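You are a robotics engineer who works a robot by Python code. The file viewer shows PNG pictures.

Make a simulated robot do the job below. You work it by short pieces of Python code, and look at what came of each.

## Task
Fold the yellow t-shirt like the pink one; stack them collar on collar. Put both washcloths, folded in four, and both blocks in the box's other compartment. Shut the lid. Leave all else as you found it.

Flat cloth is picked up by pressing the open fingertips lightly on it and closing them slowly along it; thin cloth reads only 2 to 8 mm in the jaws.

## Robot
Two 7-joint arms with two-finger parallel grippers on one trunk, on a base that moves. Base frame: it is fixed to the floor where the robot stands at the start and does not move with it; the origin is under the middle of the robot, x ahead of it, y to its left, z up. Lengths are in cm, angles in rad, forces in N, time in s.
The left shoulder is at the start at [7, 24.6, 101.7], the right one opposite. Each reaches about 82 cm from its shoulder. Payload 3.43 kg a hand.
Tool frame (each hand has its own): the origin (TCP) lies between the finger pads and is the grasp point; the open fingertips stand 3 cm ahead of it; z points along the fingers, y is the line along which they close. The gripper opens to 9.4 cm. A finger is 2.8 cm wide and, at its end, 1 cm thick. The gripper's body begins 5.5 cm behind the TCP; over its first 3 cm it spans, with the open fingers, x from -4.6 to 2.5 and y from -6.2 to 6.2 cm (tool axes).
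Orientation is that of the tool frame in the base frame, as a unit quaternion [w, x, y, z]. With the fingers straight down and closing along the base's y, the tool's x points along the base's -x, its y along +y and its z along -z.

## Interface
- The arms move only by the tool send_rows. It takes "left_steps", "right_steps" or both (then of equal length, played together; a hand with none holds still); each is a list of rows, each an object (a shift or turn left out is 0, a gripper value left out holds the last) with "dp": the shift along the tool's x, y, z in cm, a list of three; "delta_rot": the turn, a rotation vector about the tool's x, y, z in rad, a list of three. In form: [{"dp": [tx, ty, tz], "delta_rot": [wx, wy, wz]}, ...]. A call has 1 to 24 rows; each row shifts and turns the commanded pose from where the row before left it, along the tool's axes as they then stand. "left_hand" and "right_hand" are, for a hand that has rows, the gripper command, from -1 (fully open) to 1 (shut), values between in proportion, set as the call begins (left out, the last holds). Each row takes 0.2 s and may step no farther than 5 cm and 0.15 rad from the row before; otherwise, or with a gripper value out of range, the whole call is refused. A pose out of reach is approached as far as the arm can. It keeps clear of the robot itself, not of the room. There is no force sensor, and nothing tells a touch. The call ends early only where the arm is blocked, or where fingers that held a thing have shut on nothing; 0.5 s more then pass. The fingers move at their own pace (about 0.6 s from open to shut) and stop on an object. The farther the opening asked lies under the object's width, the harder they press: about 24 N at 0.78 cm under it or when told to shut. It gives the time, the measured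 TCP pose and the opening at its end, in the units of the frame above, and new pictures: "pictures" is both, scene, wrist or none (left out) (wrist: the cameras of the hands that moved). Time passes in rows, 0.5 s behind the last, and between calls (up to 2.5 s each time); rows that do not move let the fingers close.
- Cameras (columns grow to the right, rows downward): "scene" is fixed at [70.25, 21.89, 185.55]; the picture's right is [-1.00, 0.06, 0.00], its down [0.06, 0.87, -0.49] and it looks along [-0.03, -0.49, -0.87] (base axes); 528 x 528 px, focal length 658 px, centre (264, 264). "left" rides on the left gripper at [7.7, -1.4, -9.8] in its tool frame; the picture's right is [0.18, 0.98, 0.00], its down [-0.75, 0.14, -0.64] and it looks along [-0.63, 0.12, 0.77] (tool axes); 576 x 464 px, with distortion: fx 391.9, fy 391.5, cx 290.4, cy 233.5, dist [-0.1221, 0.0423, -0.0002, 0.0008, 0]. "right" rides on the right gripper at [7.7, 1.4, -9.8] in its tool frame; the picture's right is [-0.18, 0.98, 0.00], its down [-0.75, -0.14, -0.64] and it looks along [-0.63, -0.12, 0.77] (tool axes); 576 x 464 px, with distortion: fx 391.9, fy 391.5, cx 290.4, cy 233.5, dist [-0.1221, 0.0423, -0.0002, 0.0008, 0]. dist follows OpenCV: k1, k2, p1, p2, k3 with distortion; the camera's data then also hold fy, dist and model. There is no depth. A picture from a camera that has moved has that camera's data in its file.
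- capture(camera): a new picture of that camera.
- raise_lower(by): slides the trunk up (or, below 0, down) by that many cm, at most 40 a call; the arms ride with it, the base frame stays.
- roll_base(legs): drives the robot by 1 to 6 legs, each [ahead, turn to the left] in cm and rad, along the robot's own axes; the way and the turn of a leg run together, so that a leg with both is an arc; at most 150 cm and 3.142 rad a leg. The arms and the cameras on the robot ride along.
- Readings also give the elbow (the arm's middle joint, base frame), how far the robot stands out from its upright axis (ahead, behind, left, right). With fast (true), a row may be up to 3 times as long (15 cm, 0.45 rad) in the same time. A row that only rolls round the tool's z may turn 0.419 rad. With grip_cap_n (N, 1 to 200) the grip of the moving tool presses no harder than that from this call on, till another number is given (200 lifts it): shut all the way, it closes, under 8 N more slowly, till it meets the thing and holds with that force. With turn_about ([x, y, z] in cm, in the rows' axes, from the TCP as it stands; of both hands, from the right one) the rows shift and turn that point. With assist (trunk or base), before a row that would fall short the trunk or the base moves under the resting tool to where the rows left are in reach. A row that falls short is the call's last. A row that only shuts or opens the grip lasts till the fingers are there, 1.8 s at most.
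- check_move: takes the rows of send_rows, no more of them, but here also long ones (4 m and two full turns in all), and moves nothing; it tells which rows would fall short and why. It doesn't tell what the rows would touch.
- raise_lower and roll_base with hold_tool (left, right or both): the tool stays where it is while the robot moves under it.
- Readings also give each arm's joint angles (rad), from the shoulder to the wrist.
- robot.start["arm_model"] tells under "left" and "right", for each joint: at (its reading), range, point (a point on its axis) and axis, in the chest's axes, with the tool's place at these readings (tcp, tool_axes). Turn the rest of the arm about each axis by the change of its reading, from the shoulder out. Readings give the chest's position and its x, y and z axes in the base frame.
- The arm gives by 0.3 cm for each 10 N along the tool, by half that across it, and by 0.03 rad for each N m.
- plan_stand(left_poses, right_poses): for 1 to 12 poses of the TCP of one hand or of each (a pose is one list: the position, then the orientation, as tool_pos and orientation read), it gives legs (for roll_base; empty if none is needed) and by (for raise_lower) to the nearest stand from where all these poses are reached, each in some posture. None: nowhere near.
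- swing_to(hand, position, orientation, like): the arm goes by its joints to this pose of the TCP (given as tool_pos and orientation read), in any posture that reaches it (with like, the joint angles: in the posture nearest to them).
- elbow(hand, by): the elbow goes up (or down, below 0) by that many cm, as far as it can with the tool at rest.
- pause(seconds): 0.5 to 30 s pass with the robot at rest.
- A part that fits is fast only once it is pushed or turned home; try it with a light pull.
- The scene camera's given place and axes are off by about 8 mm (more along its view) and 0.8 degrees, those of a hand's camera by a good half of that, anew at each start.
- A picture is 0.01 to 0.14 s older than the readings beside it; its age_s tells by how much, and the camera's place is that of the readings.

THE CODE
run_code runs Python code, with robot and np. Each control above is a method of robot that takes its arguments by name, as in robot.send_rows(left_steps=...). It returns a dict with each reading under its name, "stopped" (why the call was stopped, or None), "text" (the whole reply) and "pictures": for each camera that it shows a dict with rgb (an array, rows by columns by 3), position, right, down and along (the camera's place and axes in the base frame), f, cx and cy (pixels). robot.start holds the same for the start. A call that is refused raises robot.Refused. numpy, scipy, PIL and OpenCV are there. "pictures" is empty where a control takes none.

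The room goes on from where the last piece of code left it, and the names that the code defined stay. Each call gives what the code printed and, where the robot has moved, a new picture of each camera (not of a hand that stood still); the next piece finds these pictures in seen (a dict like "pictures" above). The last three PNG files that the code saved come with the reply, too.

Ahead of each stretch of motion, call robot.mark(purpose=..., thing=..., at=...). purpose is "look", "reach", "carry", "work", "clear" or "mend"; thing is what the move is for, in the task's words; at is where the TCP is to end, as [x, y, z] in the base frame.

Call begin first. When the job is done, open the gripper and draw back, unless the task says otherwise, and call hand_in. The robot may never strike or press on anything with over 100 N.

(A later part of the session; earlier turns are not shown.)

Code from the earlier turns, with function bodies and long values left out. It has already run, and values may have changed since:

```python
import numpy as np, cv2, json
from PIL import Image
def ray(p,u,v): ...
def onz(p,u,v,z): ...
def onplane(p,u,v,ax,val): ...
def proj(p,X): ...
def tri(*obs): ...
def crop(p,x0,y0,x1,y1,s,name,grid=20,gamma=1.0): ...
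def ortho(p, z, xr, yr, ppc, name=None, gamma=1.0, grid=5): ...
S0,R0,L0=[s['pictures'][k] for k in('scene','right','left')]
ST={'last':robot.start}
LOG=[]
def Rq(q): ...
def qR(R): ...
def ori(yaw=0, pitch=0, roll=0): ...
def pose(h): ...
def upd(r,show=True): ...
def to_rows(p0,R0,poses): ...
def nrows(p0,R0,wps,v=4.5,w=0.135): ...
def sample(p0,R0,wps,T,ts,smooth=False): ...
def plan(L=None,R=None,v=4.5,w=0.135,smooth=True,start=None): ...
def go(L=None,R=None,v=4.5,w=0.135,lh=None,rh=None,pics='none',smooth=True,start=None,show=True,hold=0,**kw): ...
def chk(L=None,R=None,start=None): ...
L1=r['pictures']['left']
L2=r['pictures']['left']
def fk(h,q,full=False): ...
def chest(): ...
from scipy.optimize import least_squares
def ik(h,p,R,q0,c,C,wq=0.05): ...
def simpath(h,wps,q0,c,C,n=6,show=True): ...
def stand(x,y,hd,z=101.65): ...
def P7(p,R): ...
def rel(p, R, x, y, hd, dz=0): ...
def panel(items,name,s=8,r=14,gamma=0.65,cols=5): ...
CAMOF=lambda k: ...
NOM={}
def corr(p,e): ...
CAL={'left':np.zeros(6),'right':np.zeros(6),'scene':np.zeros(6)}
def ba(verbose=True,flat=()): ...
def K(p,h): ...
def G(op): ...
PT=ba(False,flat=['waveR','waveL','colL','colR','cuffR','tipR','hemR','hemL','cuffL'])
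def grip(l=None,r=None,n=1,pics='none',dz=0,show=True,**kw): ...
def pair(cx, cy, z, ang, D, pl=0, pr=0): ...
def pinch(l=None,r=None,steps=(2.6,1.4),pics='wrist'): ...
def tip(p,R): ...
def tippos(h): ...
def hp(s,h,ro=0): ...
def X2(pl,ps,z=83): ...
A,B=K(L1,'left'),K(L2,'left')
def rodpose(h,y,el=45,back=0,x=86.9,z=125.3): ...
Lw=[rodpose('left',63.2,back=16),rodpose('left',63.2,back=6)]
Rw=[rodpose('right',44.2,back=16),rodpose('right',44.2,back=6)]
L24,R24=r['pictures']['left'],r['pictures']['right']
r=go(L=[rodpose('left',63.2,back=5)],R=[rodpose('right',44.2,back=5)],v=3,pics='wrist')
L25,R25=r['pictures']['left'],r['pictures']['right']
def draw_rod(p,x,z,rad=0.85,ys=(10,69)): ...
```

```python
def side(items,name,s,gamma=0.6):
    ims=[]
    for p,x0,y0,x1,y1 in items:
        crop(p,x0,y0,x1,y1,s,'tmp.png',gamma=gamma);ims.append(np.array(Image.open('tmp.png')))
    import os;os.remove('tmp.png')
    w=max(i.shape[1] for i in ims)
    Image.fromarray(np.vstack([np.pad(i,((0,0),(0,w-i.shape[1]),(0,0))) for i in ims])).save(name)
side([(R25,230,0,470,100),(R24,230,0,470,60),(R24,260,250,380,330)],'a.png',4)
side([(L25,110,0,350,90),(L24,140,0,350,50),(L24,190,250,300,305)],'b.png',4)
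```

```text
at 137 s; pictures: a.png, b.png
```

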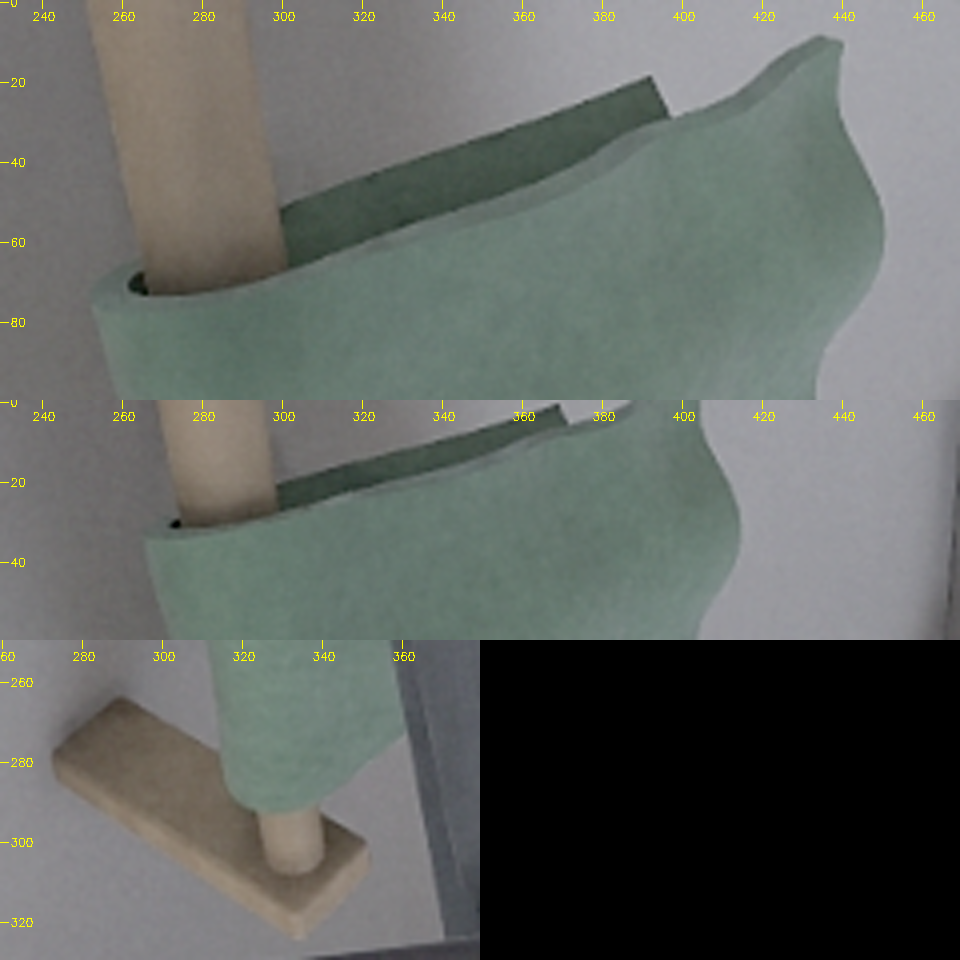

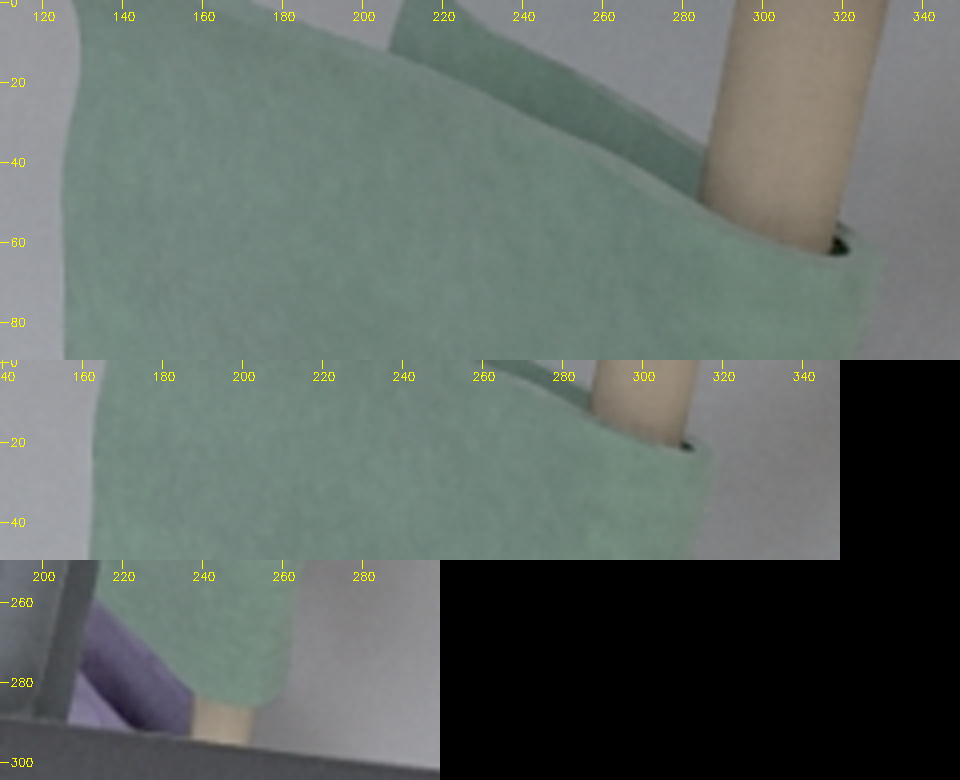

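```python
SIL=[(K(R25,'right'),[(251.5,3),(264.5,62)],[(290.3,3),(300.3,60)]),
(K(R24,'right'),[(269.3,3),(274.3,28),(324.3,298)],[(295.5,3),(298.5,25),(340,296)]),
(K(L25,'left'),[(293,3),(285.5,42)],[(330.5,3),(319,52)]),
(K(L24,'left'),[(288.5,2),(287,11),(237.3,289)],[(313.7,2),(310.5,18),(252.5,290)]),
(K(L2,'left'),[(317,154.3),(521,192.5)],[(319,142),(524,181)]),
(K(S0,'scene'),[(58,520)],[(76.5,520)])]
def rres(x):
    P=np.array([x[0],40,x[1]]);dv=np.array([x[2],1,x[3]]);dv/=np.linalg.norm(dv);r_=[]
    for i,(p,a,b) in enumerate(SIL):
        w=1 if i<4 else 0.4
        for uv in a+b:
            o,d=ray(p,*uv);n=np.cross(d,dv);n/=np.linalg.norm(n);r_.append(w*(abs((o-P)@n)-x[4]))
    return r_+[x[3]*10]
s_=least_squares(rres,[86.9,125.3,0.016,0,0.85]);print(s_.x.round(3),np.round(s_.fun,2))
ROD=s_.x
def rodc(y): return np.array([ROD[0]+ROD[2]*(y-40),y,ROD[1]+ROD[3]*(y-40)])
Ra,Rb,La,Lb=K(R25,'right'),K(R24,'right'),K(L25,'left'),K(L24,'left')
print('back right corner',tri((Ra,392,18.5),(Rb,369,0.5),(K(L1,'left'),200,233)))
print('front right corner',tri((Ra,440,10),(K(L1,'left'),207,218),(K(L2,'left'),353.5,60.5)))
print('front left corner',PT['gBL'])
print('back left corner approx',[onplane(La,212,-3,0,x).round(1) for x in(88,88.5,89)])
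print('edge on rod',onz(Ra,280,73,126.2).round(2),onz(La,305,60,126.2).round(2))
```

```text
[8.69520e+01 1.25017e+02 6.00000e-03 1.40000e-02 7.77000e-01] [-0.03 -0.05  0.02  0.05 -0.04 -0.06 -0.09  0.07  0.05  0.17 -0.06 -0.06
  0.    0.02 -0.07 -0.08 -0.07  0.04  0.06  0.09  0.09 -0.   -0.03  0.02
  0.08 -0.08  0.14]
back right corner (array([ 87.91,  42.05, 114.97]), [0.09, 0.11, 0.2])
front right corner (array([ 85.85,  41.92, 113.15]), [0.18, 0.23, 0.07])
front left corner [ 86.13645285  65.94519449 111.47793932]
back left corner approx [array([ 88. ,  66.4, 117.6]), array([ 88.5,  66.2, 117. ]), array([ 89. ,  66.1, 116.3])]
edge on rod [ 85.83  41.3  126.2 ] [ 86.55  65.88 126.2 ]
at 137 s; pictures: none, as the robot has not moved
```

```python
def fitrod(S,y):
    def f(x):
        P=np.array([x[0],y,x[1]]);dv=np.array([0.012,1,0.]);r_=[]
        for p,pts in S:
            for uv in pts:
                o,d=ray(p,*uv);n=np.cross(d,dv);n/=np.linalg.norm(n);r_.append(abs((o-P)@n)-0.78)
        return r_+[((x[0]-87)*.707-(x[1]-125.15)*.707)*0.15]
    s=least_squares(f,[87,125.1]);print(s.x.round(2),np.round(s.fun,2));return np.array([s.x[0],y,s.x[1]])
CR=fitrod([(SIL[0][0],SIL[0][1]+SIL[0][2]),(SIL[1][0],SIL[1][1][:2]+SIL[1][2][:2])],44.2)
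CL=fitrod([(SIL[2][0],SIL[2][1]+SIL[2][2]),(SIL[3][0],SIL[3][1][:2]+SIL[3][2][:2])],63.2)
ez=np.array([1,0,-1.])/2**.5;el_=np.array([1,0,1.])/2**.5
OL,OR_=ori(-90.7,0,45),ori(89.3,0,-45)
def rp(h,C,dep,lat=0): return tip(C+dep*ez+lat*el_,OL if h=='left' else OR_)
robot.mark(purpose='reach',thing='green washcloth',at=list(rp('right',CR,0.8)[0]))
r=go(L=[rp('left',CL,-2),rp('left',CL,0.3)],R=[rp('right',CR,-2),rp('right',CR,0.8)],v=1.2,lh=G(3.5),rh=G(3.5),pics='wrist')
print(rp('left',CL,0.3)[0],rp('right',CR,0.8)[0])
side([(r['pictures']['left'],120,40,440,240),(r['pictures']['right'],160,40,480,240)],'a.png',3)
```

```text
[ 86.92 125.03] [-0.   -0.   -0.02 -0.    0.   -0.01  0.02 -0.01  0.  ]
[ 87.34 125.24] [-0.01 -0.   -0.02 -0.02 -0.01 -0.02 -0.01  0.01  0.03]
t 139.8 stopped: None
  left [ 85.34  63.29 127.18] yaw/pitch/roll [-90.5  -0.   45.2] open 3.47 elbow [41.7, 67.9, 126.6]
  right [ 85.33  44.31 126.68] yaw/pitch/roll [ 89.2   0.1 -45. ] open 3.5 elbow [54.2, 17.2, 131.8]
[ 85.42691026  63.22591617 127.14482183] [ 85.3666579   44.22591617 126.58681454]
at 140 s; pictures: scene, right, left, a.png
```

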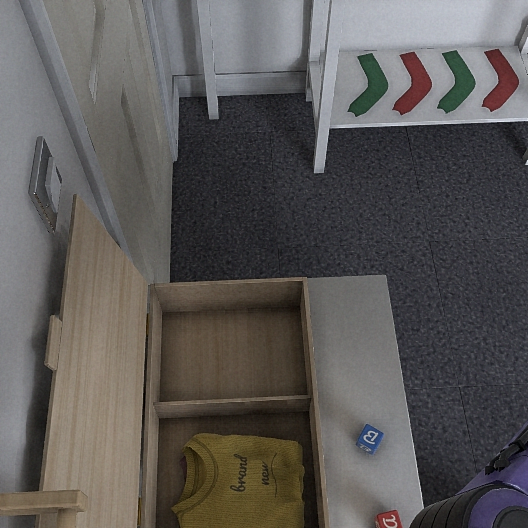

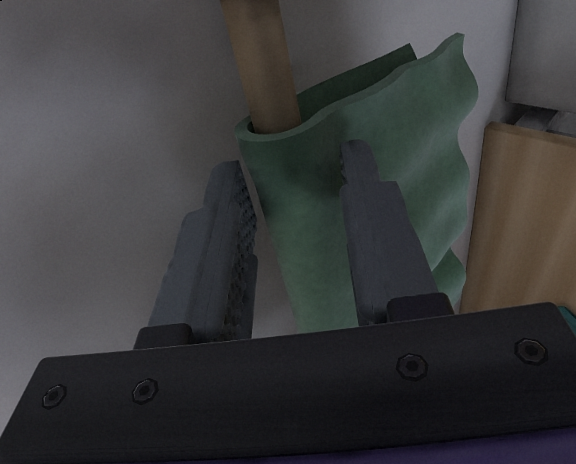

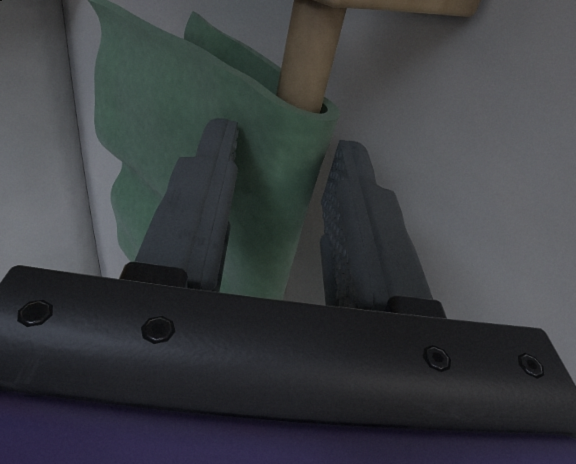

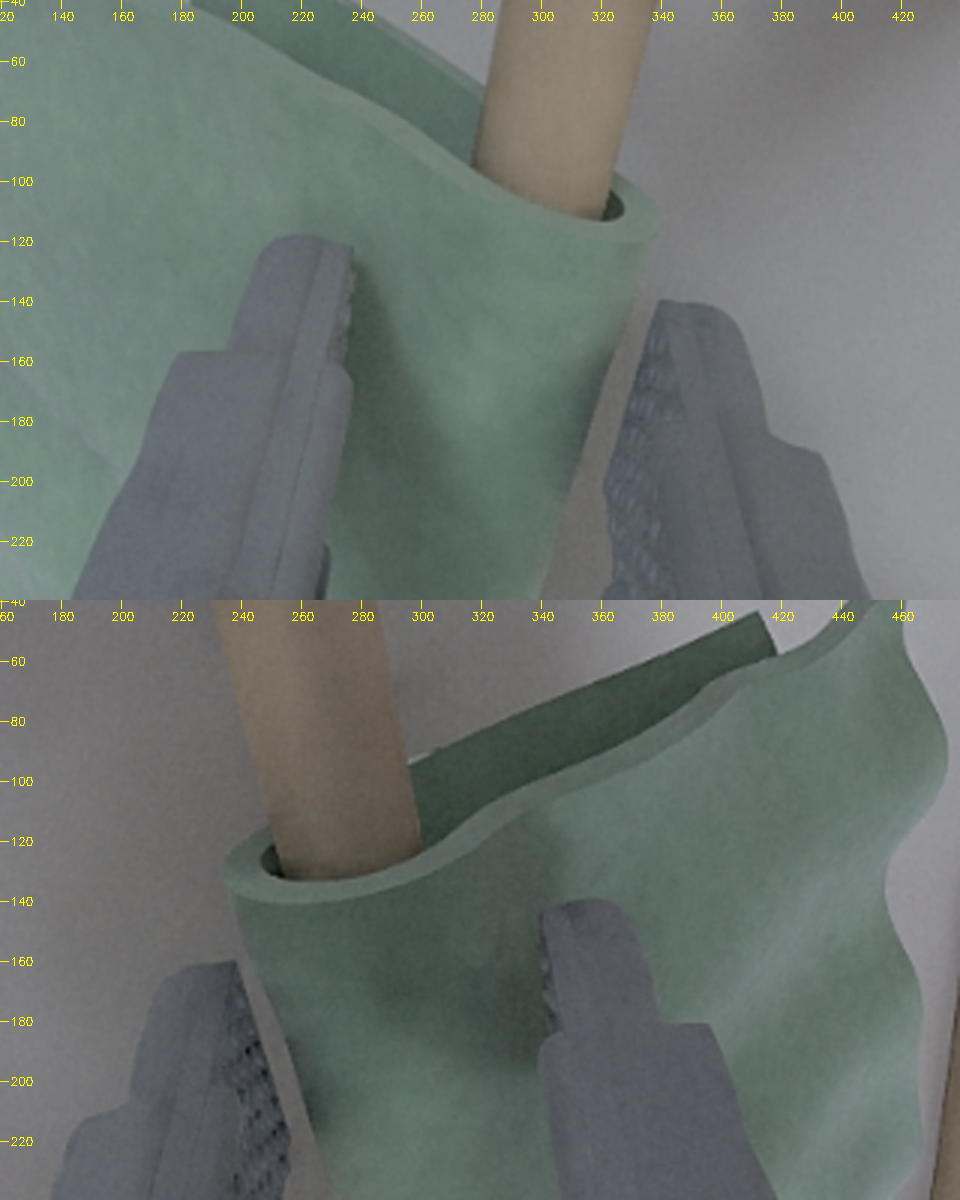

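```python
L26=r['pictures']['left'];Lc=K(L26,'left')
print('back left',[onplane(Lc,192,12,0,x).round(1) for x in(88,88.4,88.8)],'front left',[onplane(Lc,90,0,0,x).round(1) for x in(85.5,86,86.5)])
robot.mark(purpose='work',thing='green washcloth',at=list(rp('left',CL,1.9,-0.75)[0]))
r=go(L=[rp('left',CL,0.3,-0.75),rp('left',CL,1.9,-0.75)],v=[0.4,0.4],smooth=False,pics='wrist');print(rp('left',CL,1.9,-0.75)[0])
L27=r['pictures']['left'];Lc=K(L27,'left')
crop(L27,40,0,440,260,3,'a.png',gamma=0.6)
```

```text
back left [array([ 88. ,  66.7, 117.9]), array([ 88.4,  66.6, 117.3]), array([ 88.8,  66.4, 116.8])] front left [array([ 85.5,  66.2, 113.4]), array([ 86. ,  66. , 112.2]), array([ 86.5,  65.7, 111. ])]
t 141.6 stopped: None
  left [ 85.97  63.08 125.74] yaw/pitch/roll [-90.6  -0.1  45.6] open 3.6 elbow [41.9, 67.8, 125.8]
  right [ 85.35  44.28 126.67] yaw/pitch/roll [ 89.2   0.1 -45. ] open 3.5 elbow [54.1, 17.2, 131.7]
[ 86.02795103  63.22591617 125.48312089]
at 142 s; pictures: scene, left, a.png
```

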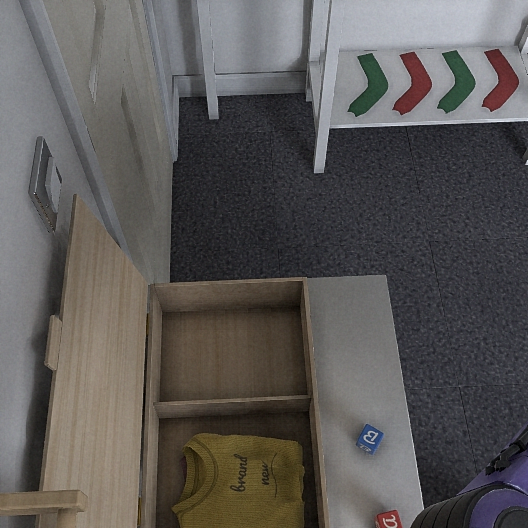

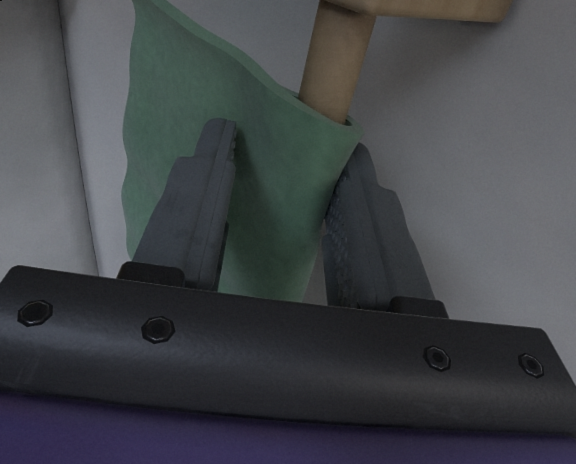

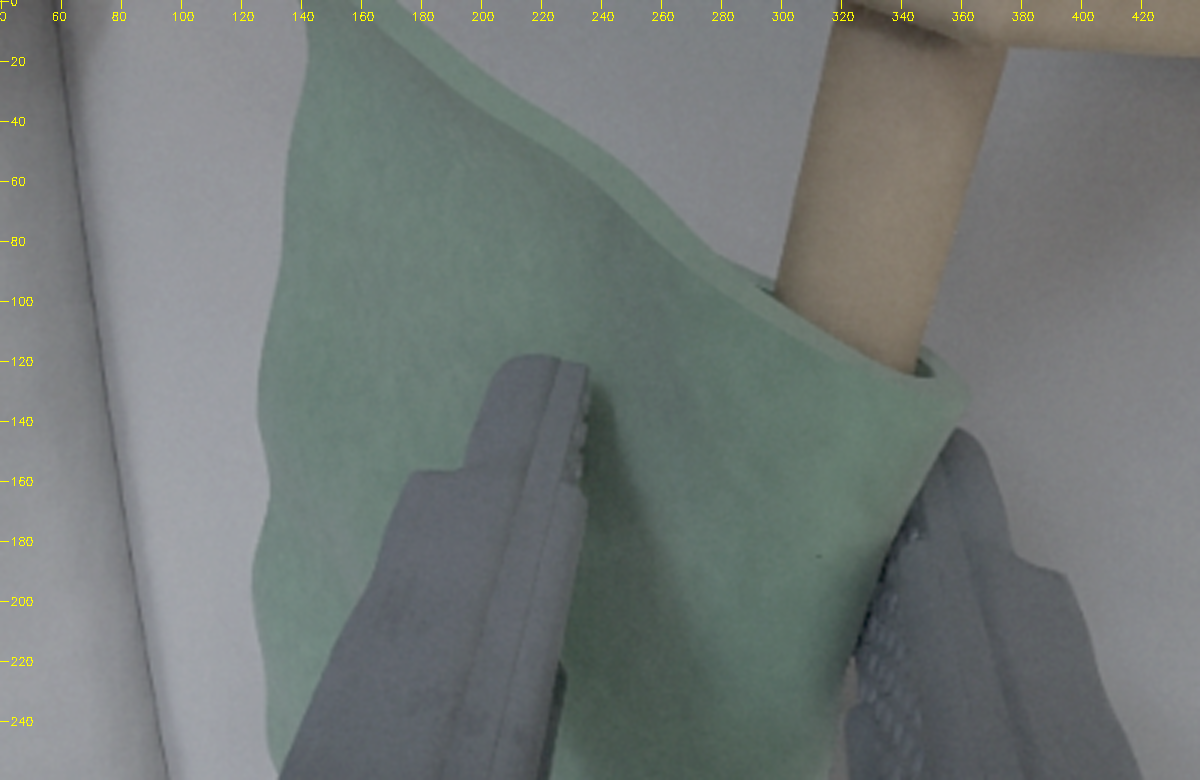

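```python
R26=[l for l in LOG if 'right' in l.get('pictures',{})][-1]['pictures']['right']
R27=robot.capture(camera='right')['pictures']['right']
Image.fromarray(np.hstack([cv2.resize((255*(p['rgb'][0:330,330:520]/255.)**0.6).astype(np.uint8),None,fx=3,fy=3,interpolation=cv2.INTER_CUBIC) for p in(R26,R27)])).save('a.png')
robot.mark(purpose='reach',thing='green washcloth',at=list(rp('left',CL,1.9,0)[0]))
r=go(L=[rp('left',CL,1.85,0.05)],R=[rp('right',CR,0.8,0)],v=0.25,lh=1,rh=1,grip_cap_n=7,hold=4,pics='wrist');print(rp('left',CL,1.85,0.05)[0])
side([(r['pictures']['left'],120,40,440,240),(r['pictures']['right'],160,40,480,240)],'b.png',3)
```

```text
t 143.7 stopped: None
  left [ 86.7   63.23 125.99] yaw/pitch/roll [-90.9   0.1  44.8] open 2.23 elbow [42.6, 66.8, 126.3]
  right [ 85.45  44.22 126.72] yaw/pitch/roll [ 89.3  -0.2 -45.3] open 2.2 elbow [54.1, 17.2, 131.8]
[ 86.55828111  63.22591617 126.08416166]
at 144 s; pictures: scene, right, left, a.png, b.png
```

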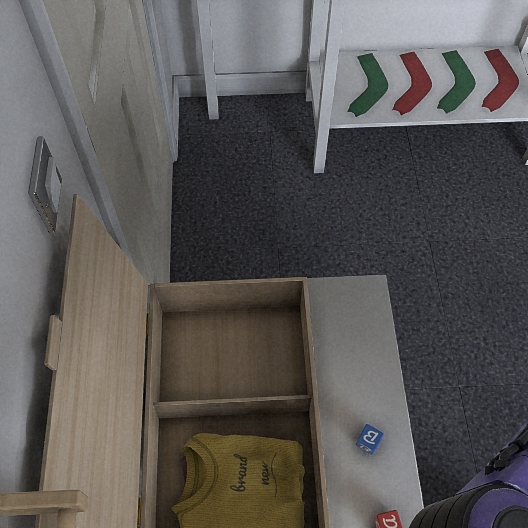

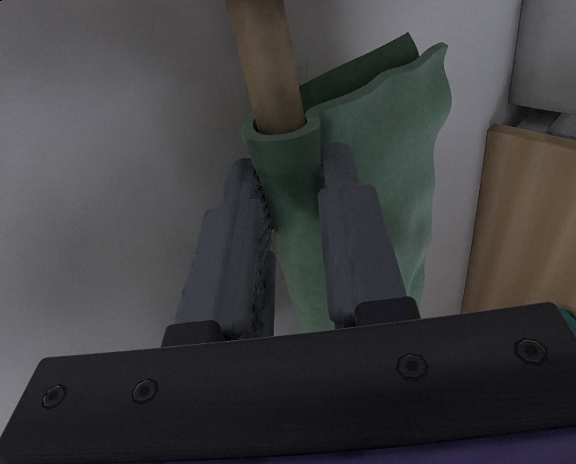

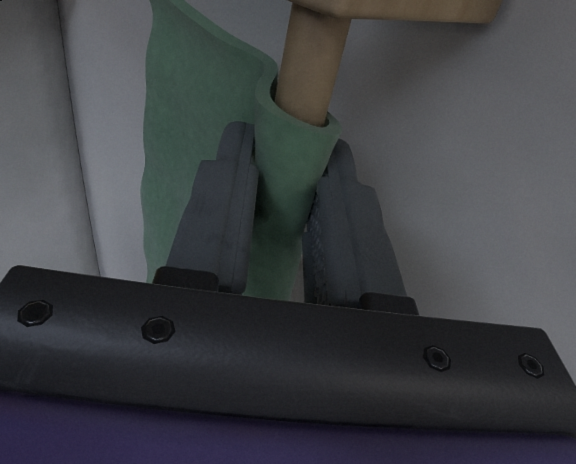

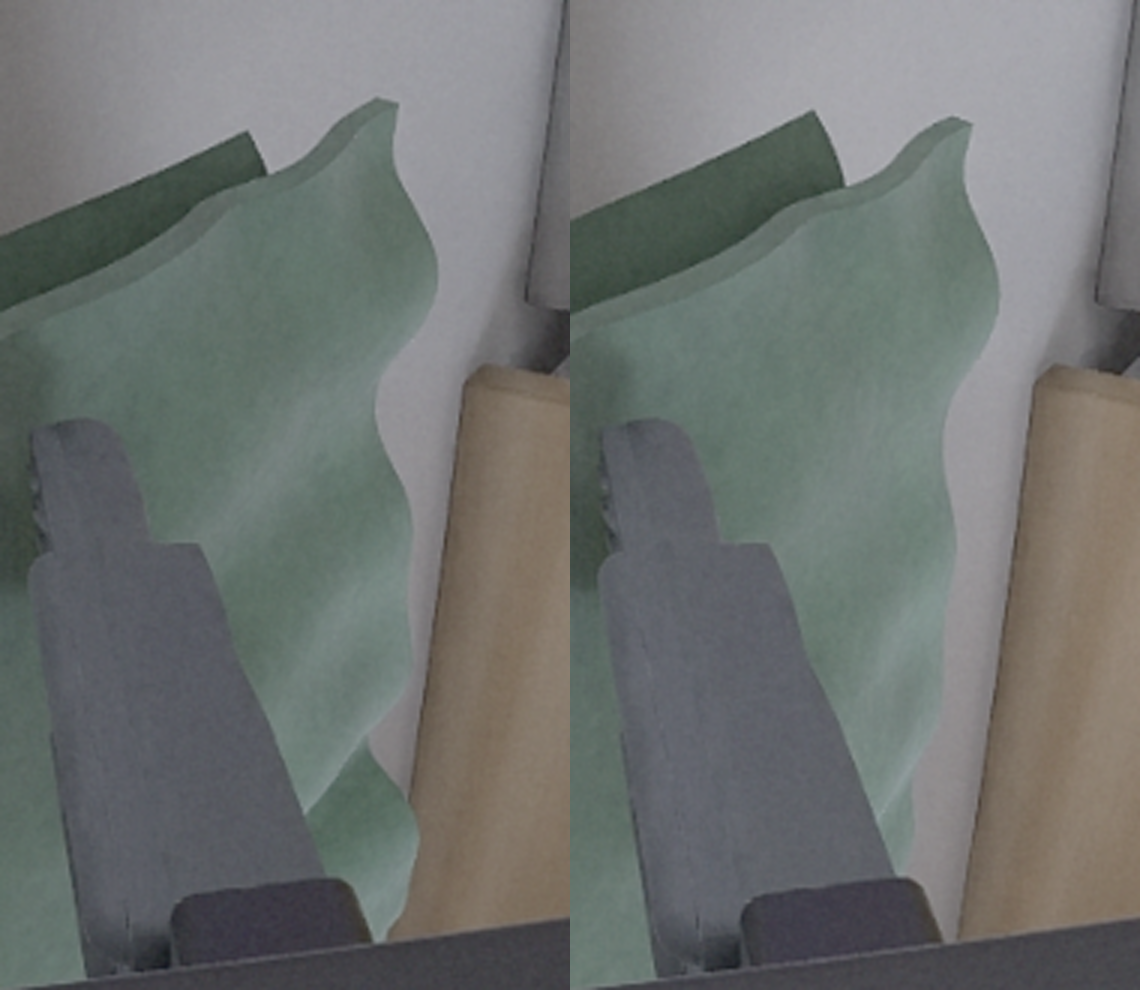

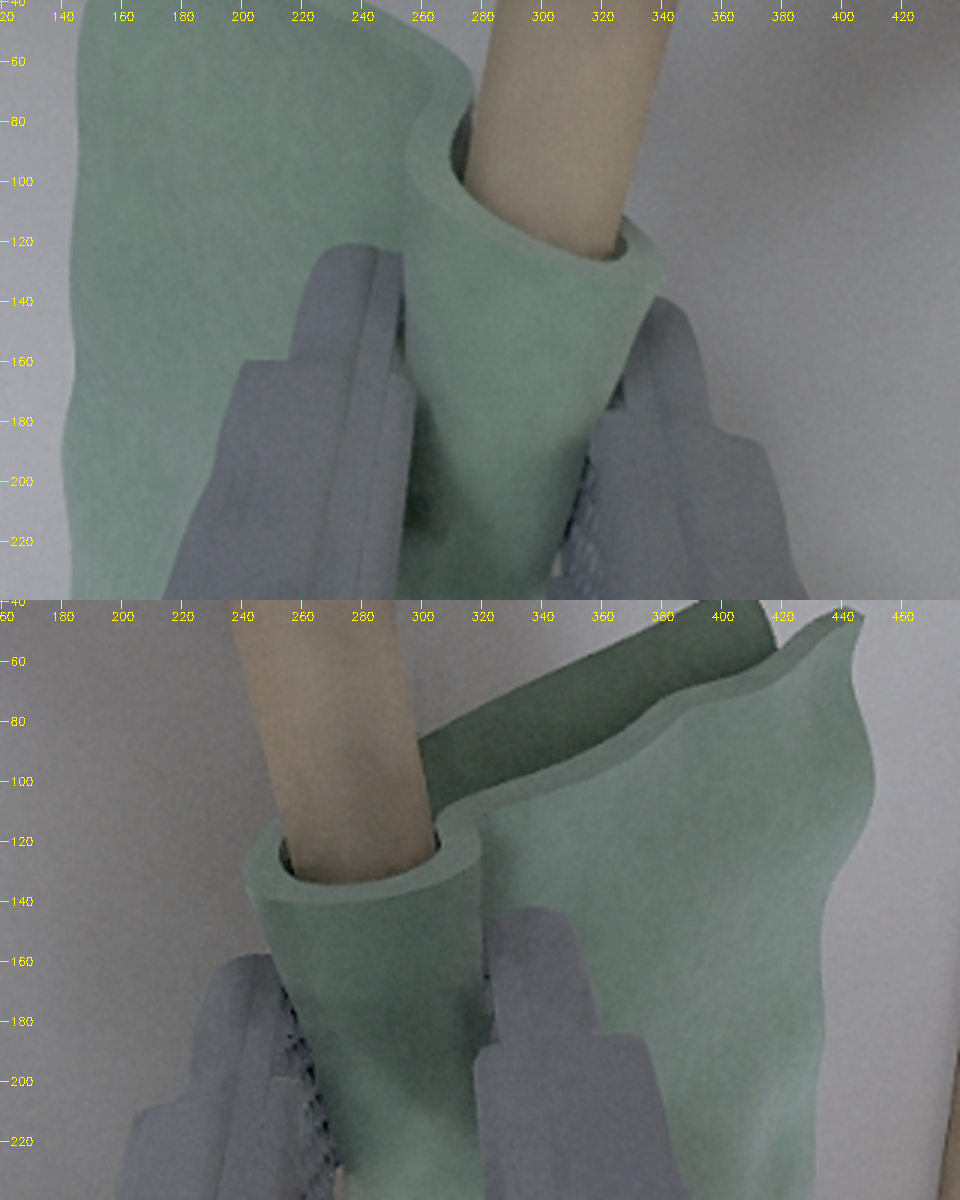

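```python
robot.mark(purpose='work',thing='green washcloth',at=list(rp('right',CR,-1.6)[0]))
r=go(L=[rp('left',CL,0.1,0.08),rp('left',CL,-1.6,0.08)],R=[rp('right',CR,0.1,0.08),rp('right',CR,-1.6,0.08)],v=[0.45,0.2],smooth=False,pics='wrist')
side([(r['pictures']['left'],120,20,440,220),(r['pictures']['right'],160,20,480,220)],'b.png',3)
```

```text
t 146.8 stopped: None
  left [ 84.05  63.27 128.42] yaw/pitch/roll [-90.4  -0.   44.5] open 0.81 elbow [41.2, 68.4, 126.9]
  right [ 83.66  44.28 128.22] yaw/pitch/roll [ 89.1  -0.1 -44.8] open 0.93 elbow [54.1, 16.4, 133.0]
at 147 s; pictures: scene, right, left, b.png
```

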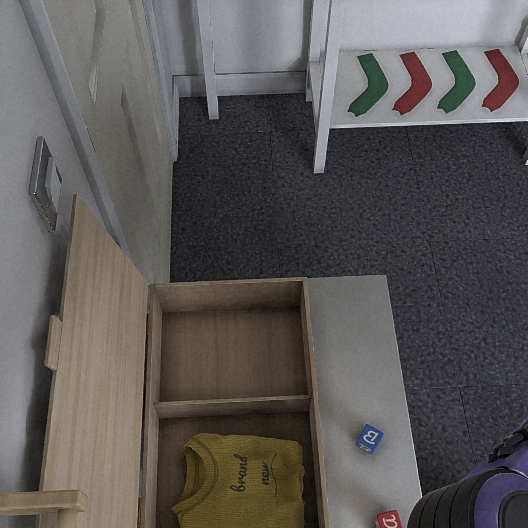

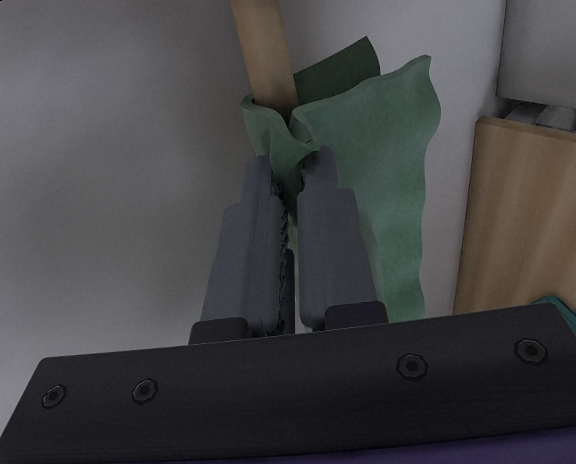

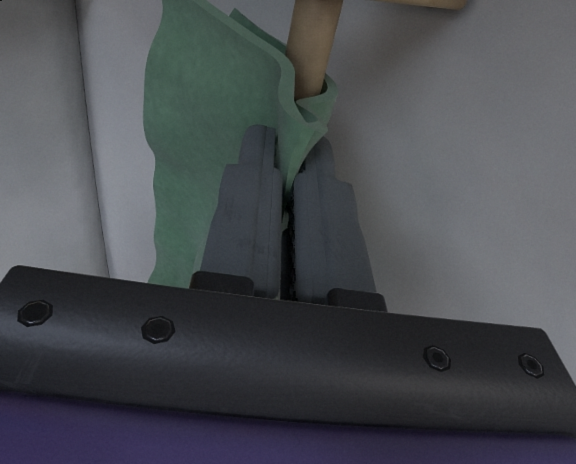

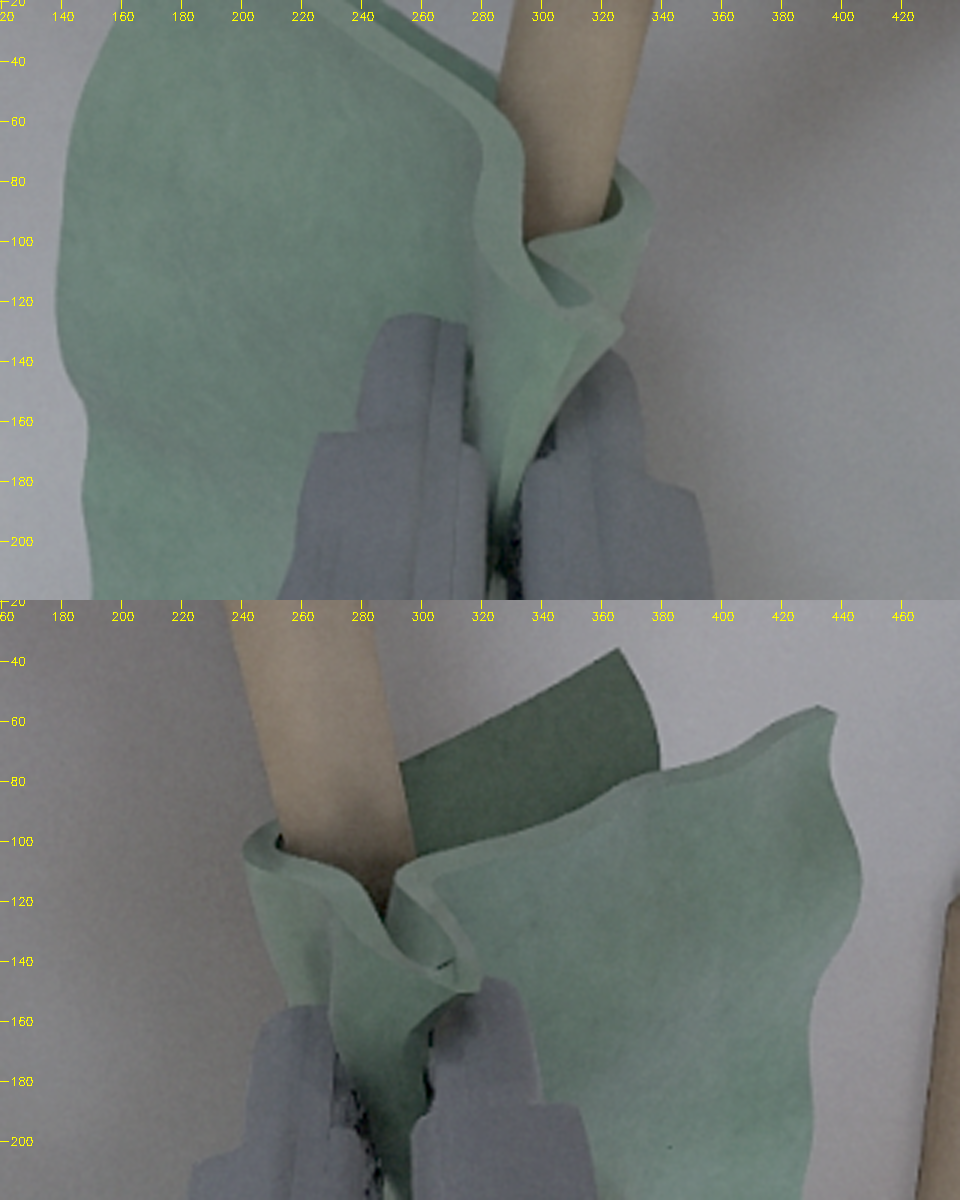

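```python
def both(x,z,yl,yr,ro=45,dl=1.0):
    A,B=ori(-90,0,ro),ori(90,0,-ro)
    return tip(np.array([x,yl,z])+dl*A.apply([0,0,1]),A),tip([x,yr,z],B)
W1=[both(82.5,130.5,63.2,44.25),both(77,133,63.2,44.25),both(73,122,57,38.05),both(75,103,47,28.05),both(78,94,45.5,26.55)]
W2=[both(77,91,45.5,26.55),both(73,86.3,45.5,26.55),both(70,83.2,45.5,26.55),both(67.5,82.5,45.5,26.55,50)]
c_=chk(L=[w[0] for w in W1+W2],R=[w[1] for w in W1+W2])
if 'every row' in c_['text']:
    robot.mark(purpose='carry',thing='green washcloth',at=list(W1[-1][1][0]))
    r=go(L=[w[0] for w in W1],R=[w[1] for w in W1],v=[2,2.5,4,4,3],grip_cap_n=18,pics='wrist')
```

```text
every row is in reach
t 151.8 stopped: None
  left [76.6  45.56 95.46] yaw/pitch/roll [-90.4  -0.   44.9] open 0.71 elbow [39.5, 69.1, 113.2]
  right [75.85 26.59 96.1 ] yaw/pitch/roll [ 90.1   0.1 -44.9] open 0.62 elbow [59.5, -5.7, 118.5]
at 152 s; pictures: scene, right, left
```

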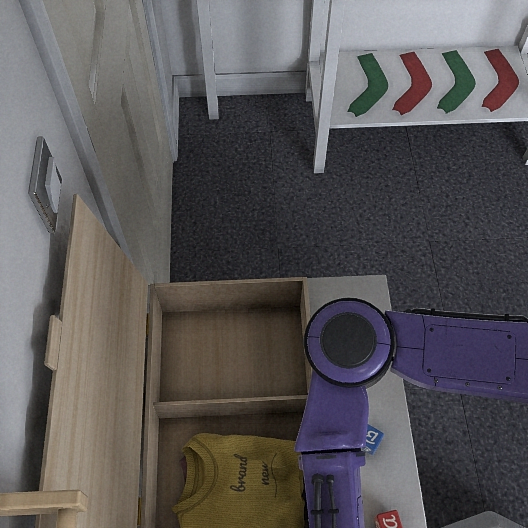

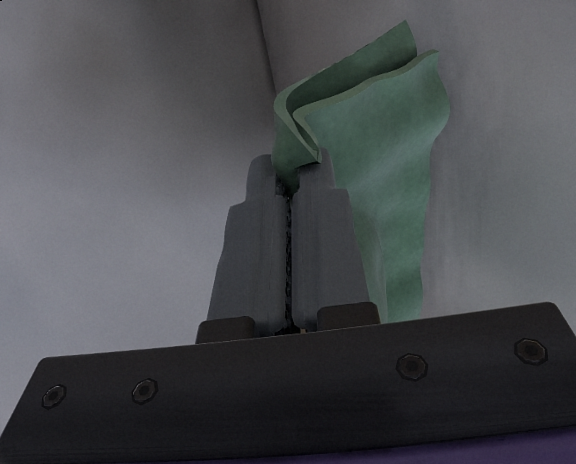

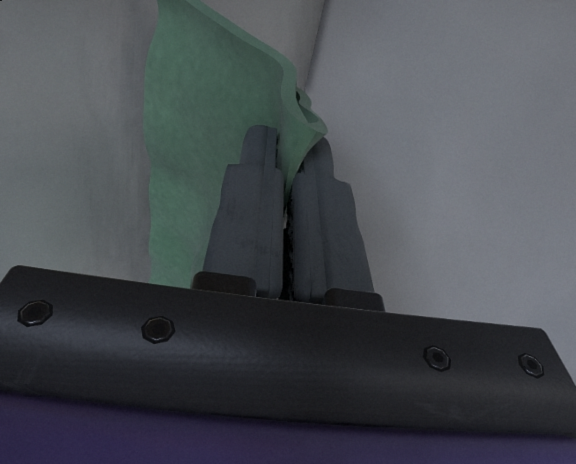

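```python
robot.mark(purpose='carry',thing='green washcloth',at=list(W2[-1][1][0]))
r=go(L=[w[0] for w in W2],R=[w[1] for w in W2],v=1.8,show=False)
W3=[both(67.3,82.9,45.5,26.55,50),both(63.5,83.2,45.5,26.55,48),both(62.5,87,45.5,26.55,38)]
robot.mark(purpose='clear',thing='green washcloth',at=list(W3[-1][1][0]))
r=go(L=[w[0] for w in W3],R=[w[1] for w in W3],v=[0.3,1.4,2.5],lh=G(2.3),rh=G(2.3),grip_cap_n=200,show=False)
robot.mark(purpose='reach',thing='green washcloth',at=[70,24,101])
r=go(L=[([69,52,104],ori(-90,0,8))],R=[([70,22,101],ori(100,0,0))],lh=G(8),rh=G(8),pics='wrist')
L28,R28=r['pictures']['left'],r['pictures']['right']
ortho(K(L28,'left'),80.6,(58,86),(18,54),26,'a.png',gamma=0.6,grid=2)
ortho(K(R28,'right'),80.6,(58,86),(18,54),26,'b.png',gamma=0.6,grid=2)
```

```text
t 160.4 stopped: None
  left [ 69.    51.98 104.  ] yaw/pitch/roll [-90.  -0.   8.] open 8.03 elbow [39.0, 71.2, 119.9]
  right [ 69.93  22.07 101.01] yaw/pitch/roll [99.8 -0.2  0. ] open 8.03 elbow [57.9, -8.8, 115.1]
at 160 s; pictures: scene, right, left, a.png, b.png
```

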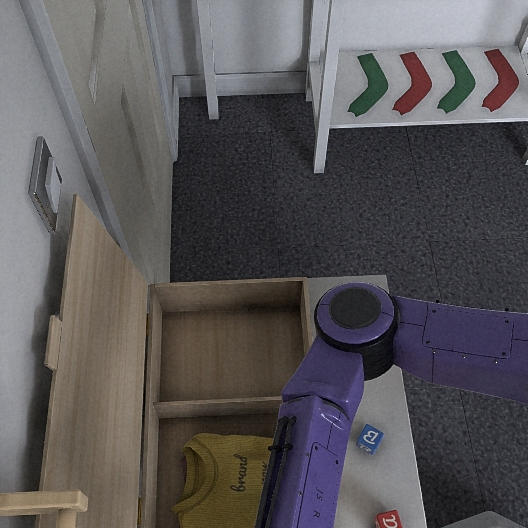

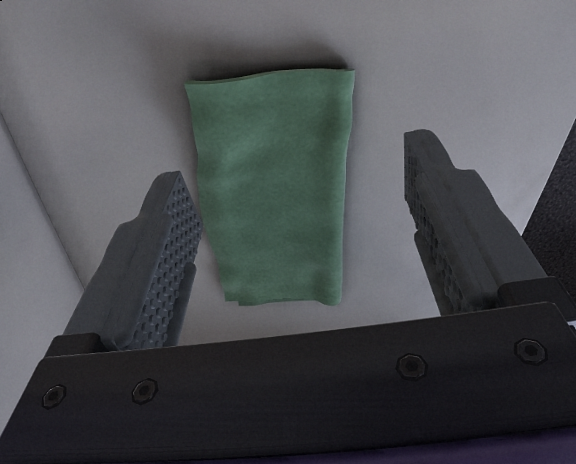

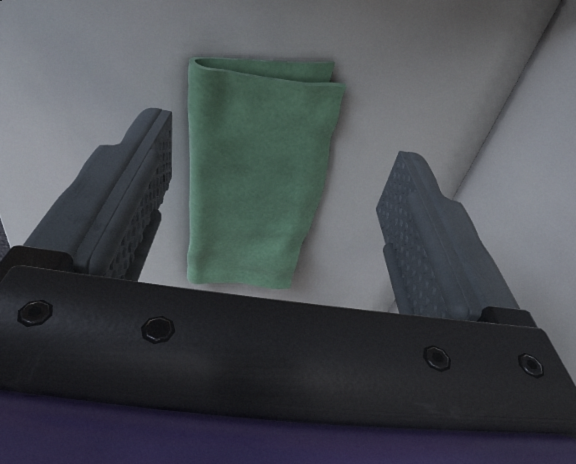

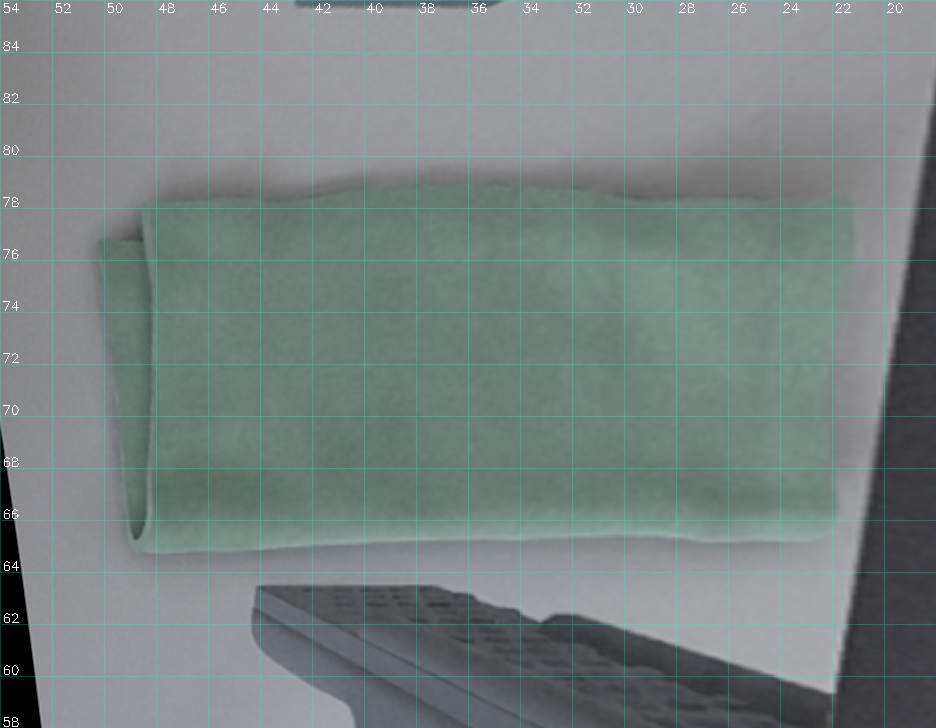

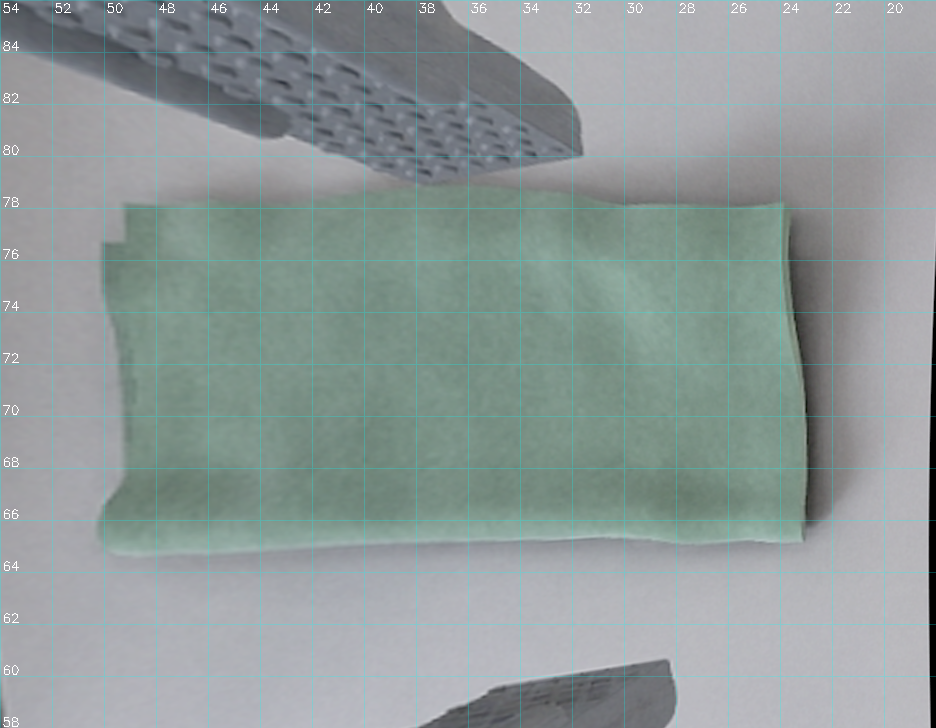

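```python
Nl=corr(NOM['left'],CAL['left'])
print('plate corners',onz(Nl,12,267,-5.5).round(1),onz(Nl,543,328,-5.5).round(1))
Rw=[([70.5,30,94],ori(140)),([71.7,36.3,87],ori(179.5))]
Lw=[([66,55,112],ori(-90,0,15)),([64,56,118],ori(-90,0,25))]
chk(L=Lw,R=Rw)
robot.mark(purpose='reach',thing='green washcloth',at=[71.7,36.3,83.45])
r=go(L=Lw,R=Rw,rh=G(4.6),lh=G(3.5),show=False)
r=go(R=[([71.7,36.3,84.4],ori(179.5)),([71.7,36.3,83.45],ori(179.5))],v=[1.3,0.5],pics='wrist')
```

```text
plate corners [ 2.2 -4.9 -5.5] [ 2.3  4.9 -5.5]
every row is in reach
t 164.2 stopped: None
  left [ 63.97  55.99 118.  ] yaw/pitch/roll [-89.8  -0.1  25.2] open 3.53 elbow [31.5, 76.1, 124.0]
  right [71.71 36.24 83.69] yaw/pitch/roll [179.3  -0.5  -0. ] open 4.65 elbow [58.0, 6.5, 110.2]
at 164 s; pictures: scene, right, left
```

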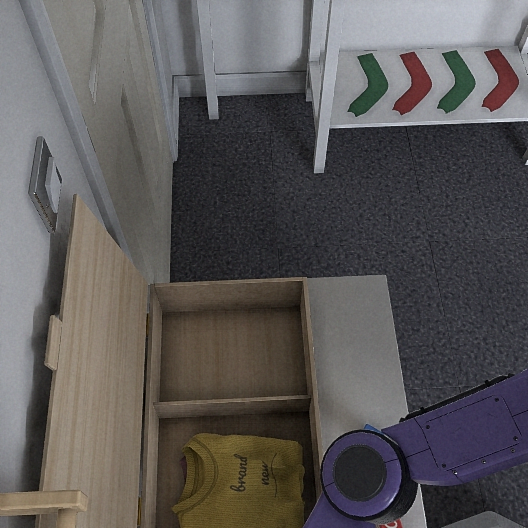

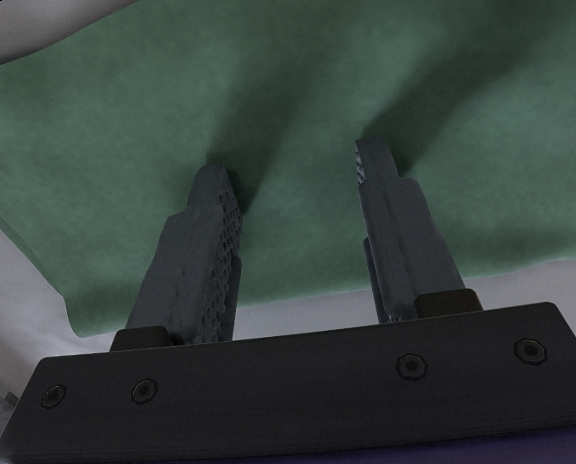

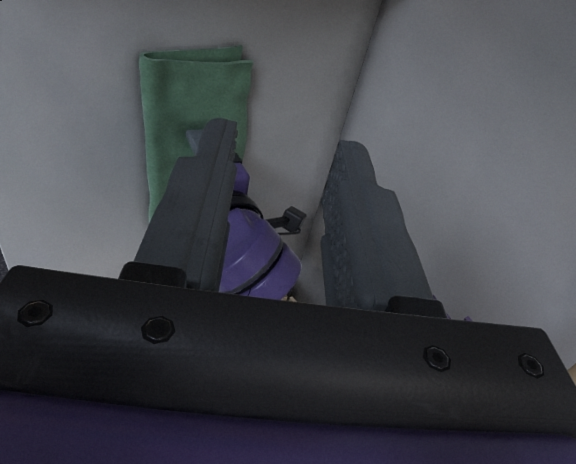

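```python
robot.mark(purpose='work',thing='green washcloth',at=[70.5,35,98])
r=pinch(None,True,steps=(3.3,2.1))
crop(r['pictures']['right'],100,0,480,300,3,'a.png',gamma=0.55)
if ST['last']['right_opening']>0.4:
    r=go(R=[([71.7,36.3,88],ori(179.5)),([70.5,35,98],ori(175))],v=[1.5,2.2],pics='wrist')
    pl=robot.capture(camera='left')['pictures']['left']
    crop(pl,80,0,340,260,4,'b.png',gamma=0.55)
```

```text
t 166.6 stopped: None
  left [ 63.94  55.98 118.  ] yaw/pitch/roll [-89.8  -0.1  25.2] open 3.53 elbow [31.5, 76.1, 124.0]
  right [71.7  36.25 83.75] yaw/pitch/roll [179.4  -0.3  -0.2] open 0.96 elbow [58.0, 6.4, 110.2]
t 168.8 stopped: None
  left [ 64.    56.02 117.96] yaw/pitch/roll [-89.8  -0.1  25.2] open 3.53 elbow [31.5, 76.1, 124.0]
  right [70.49 35.08 97.78] yaw/pitch/roll [1.75e+02 1.00e-01 3.00e-01] open 0.93 elbow [60.3, 3.2, 117.2]
at 169 s; pictures: scene, right, a.png, b.png
```

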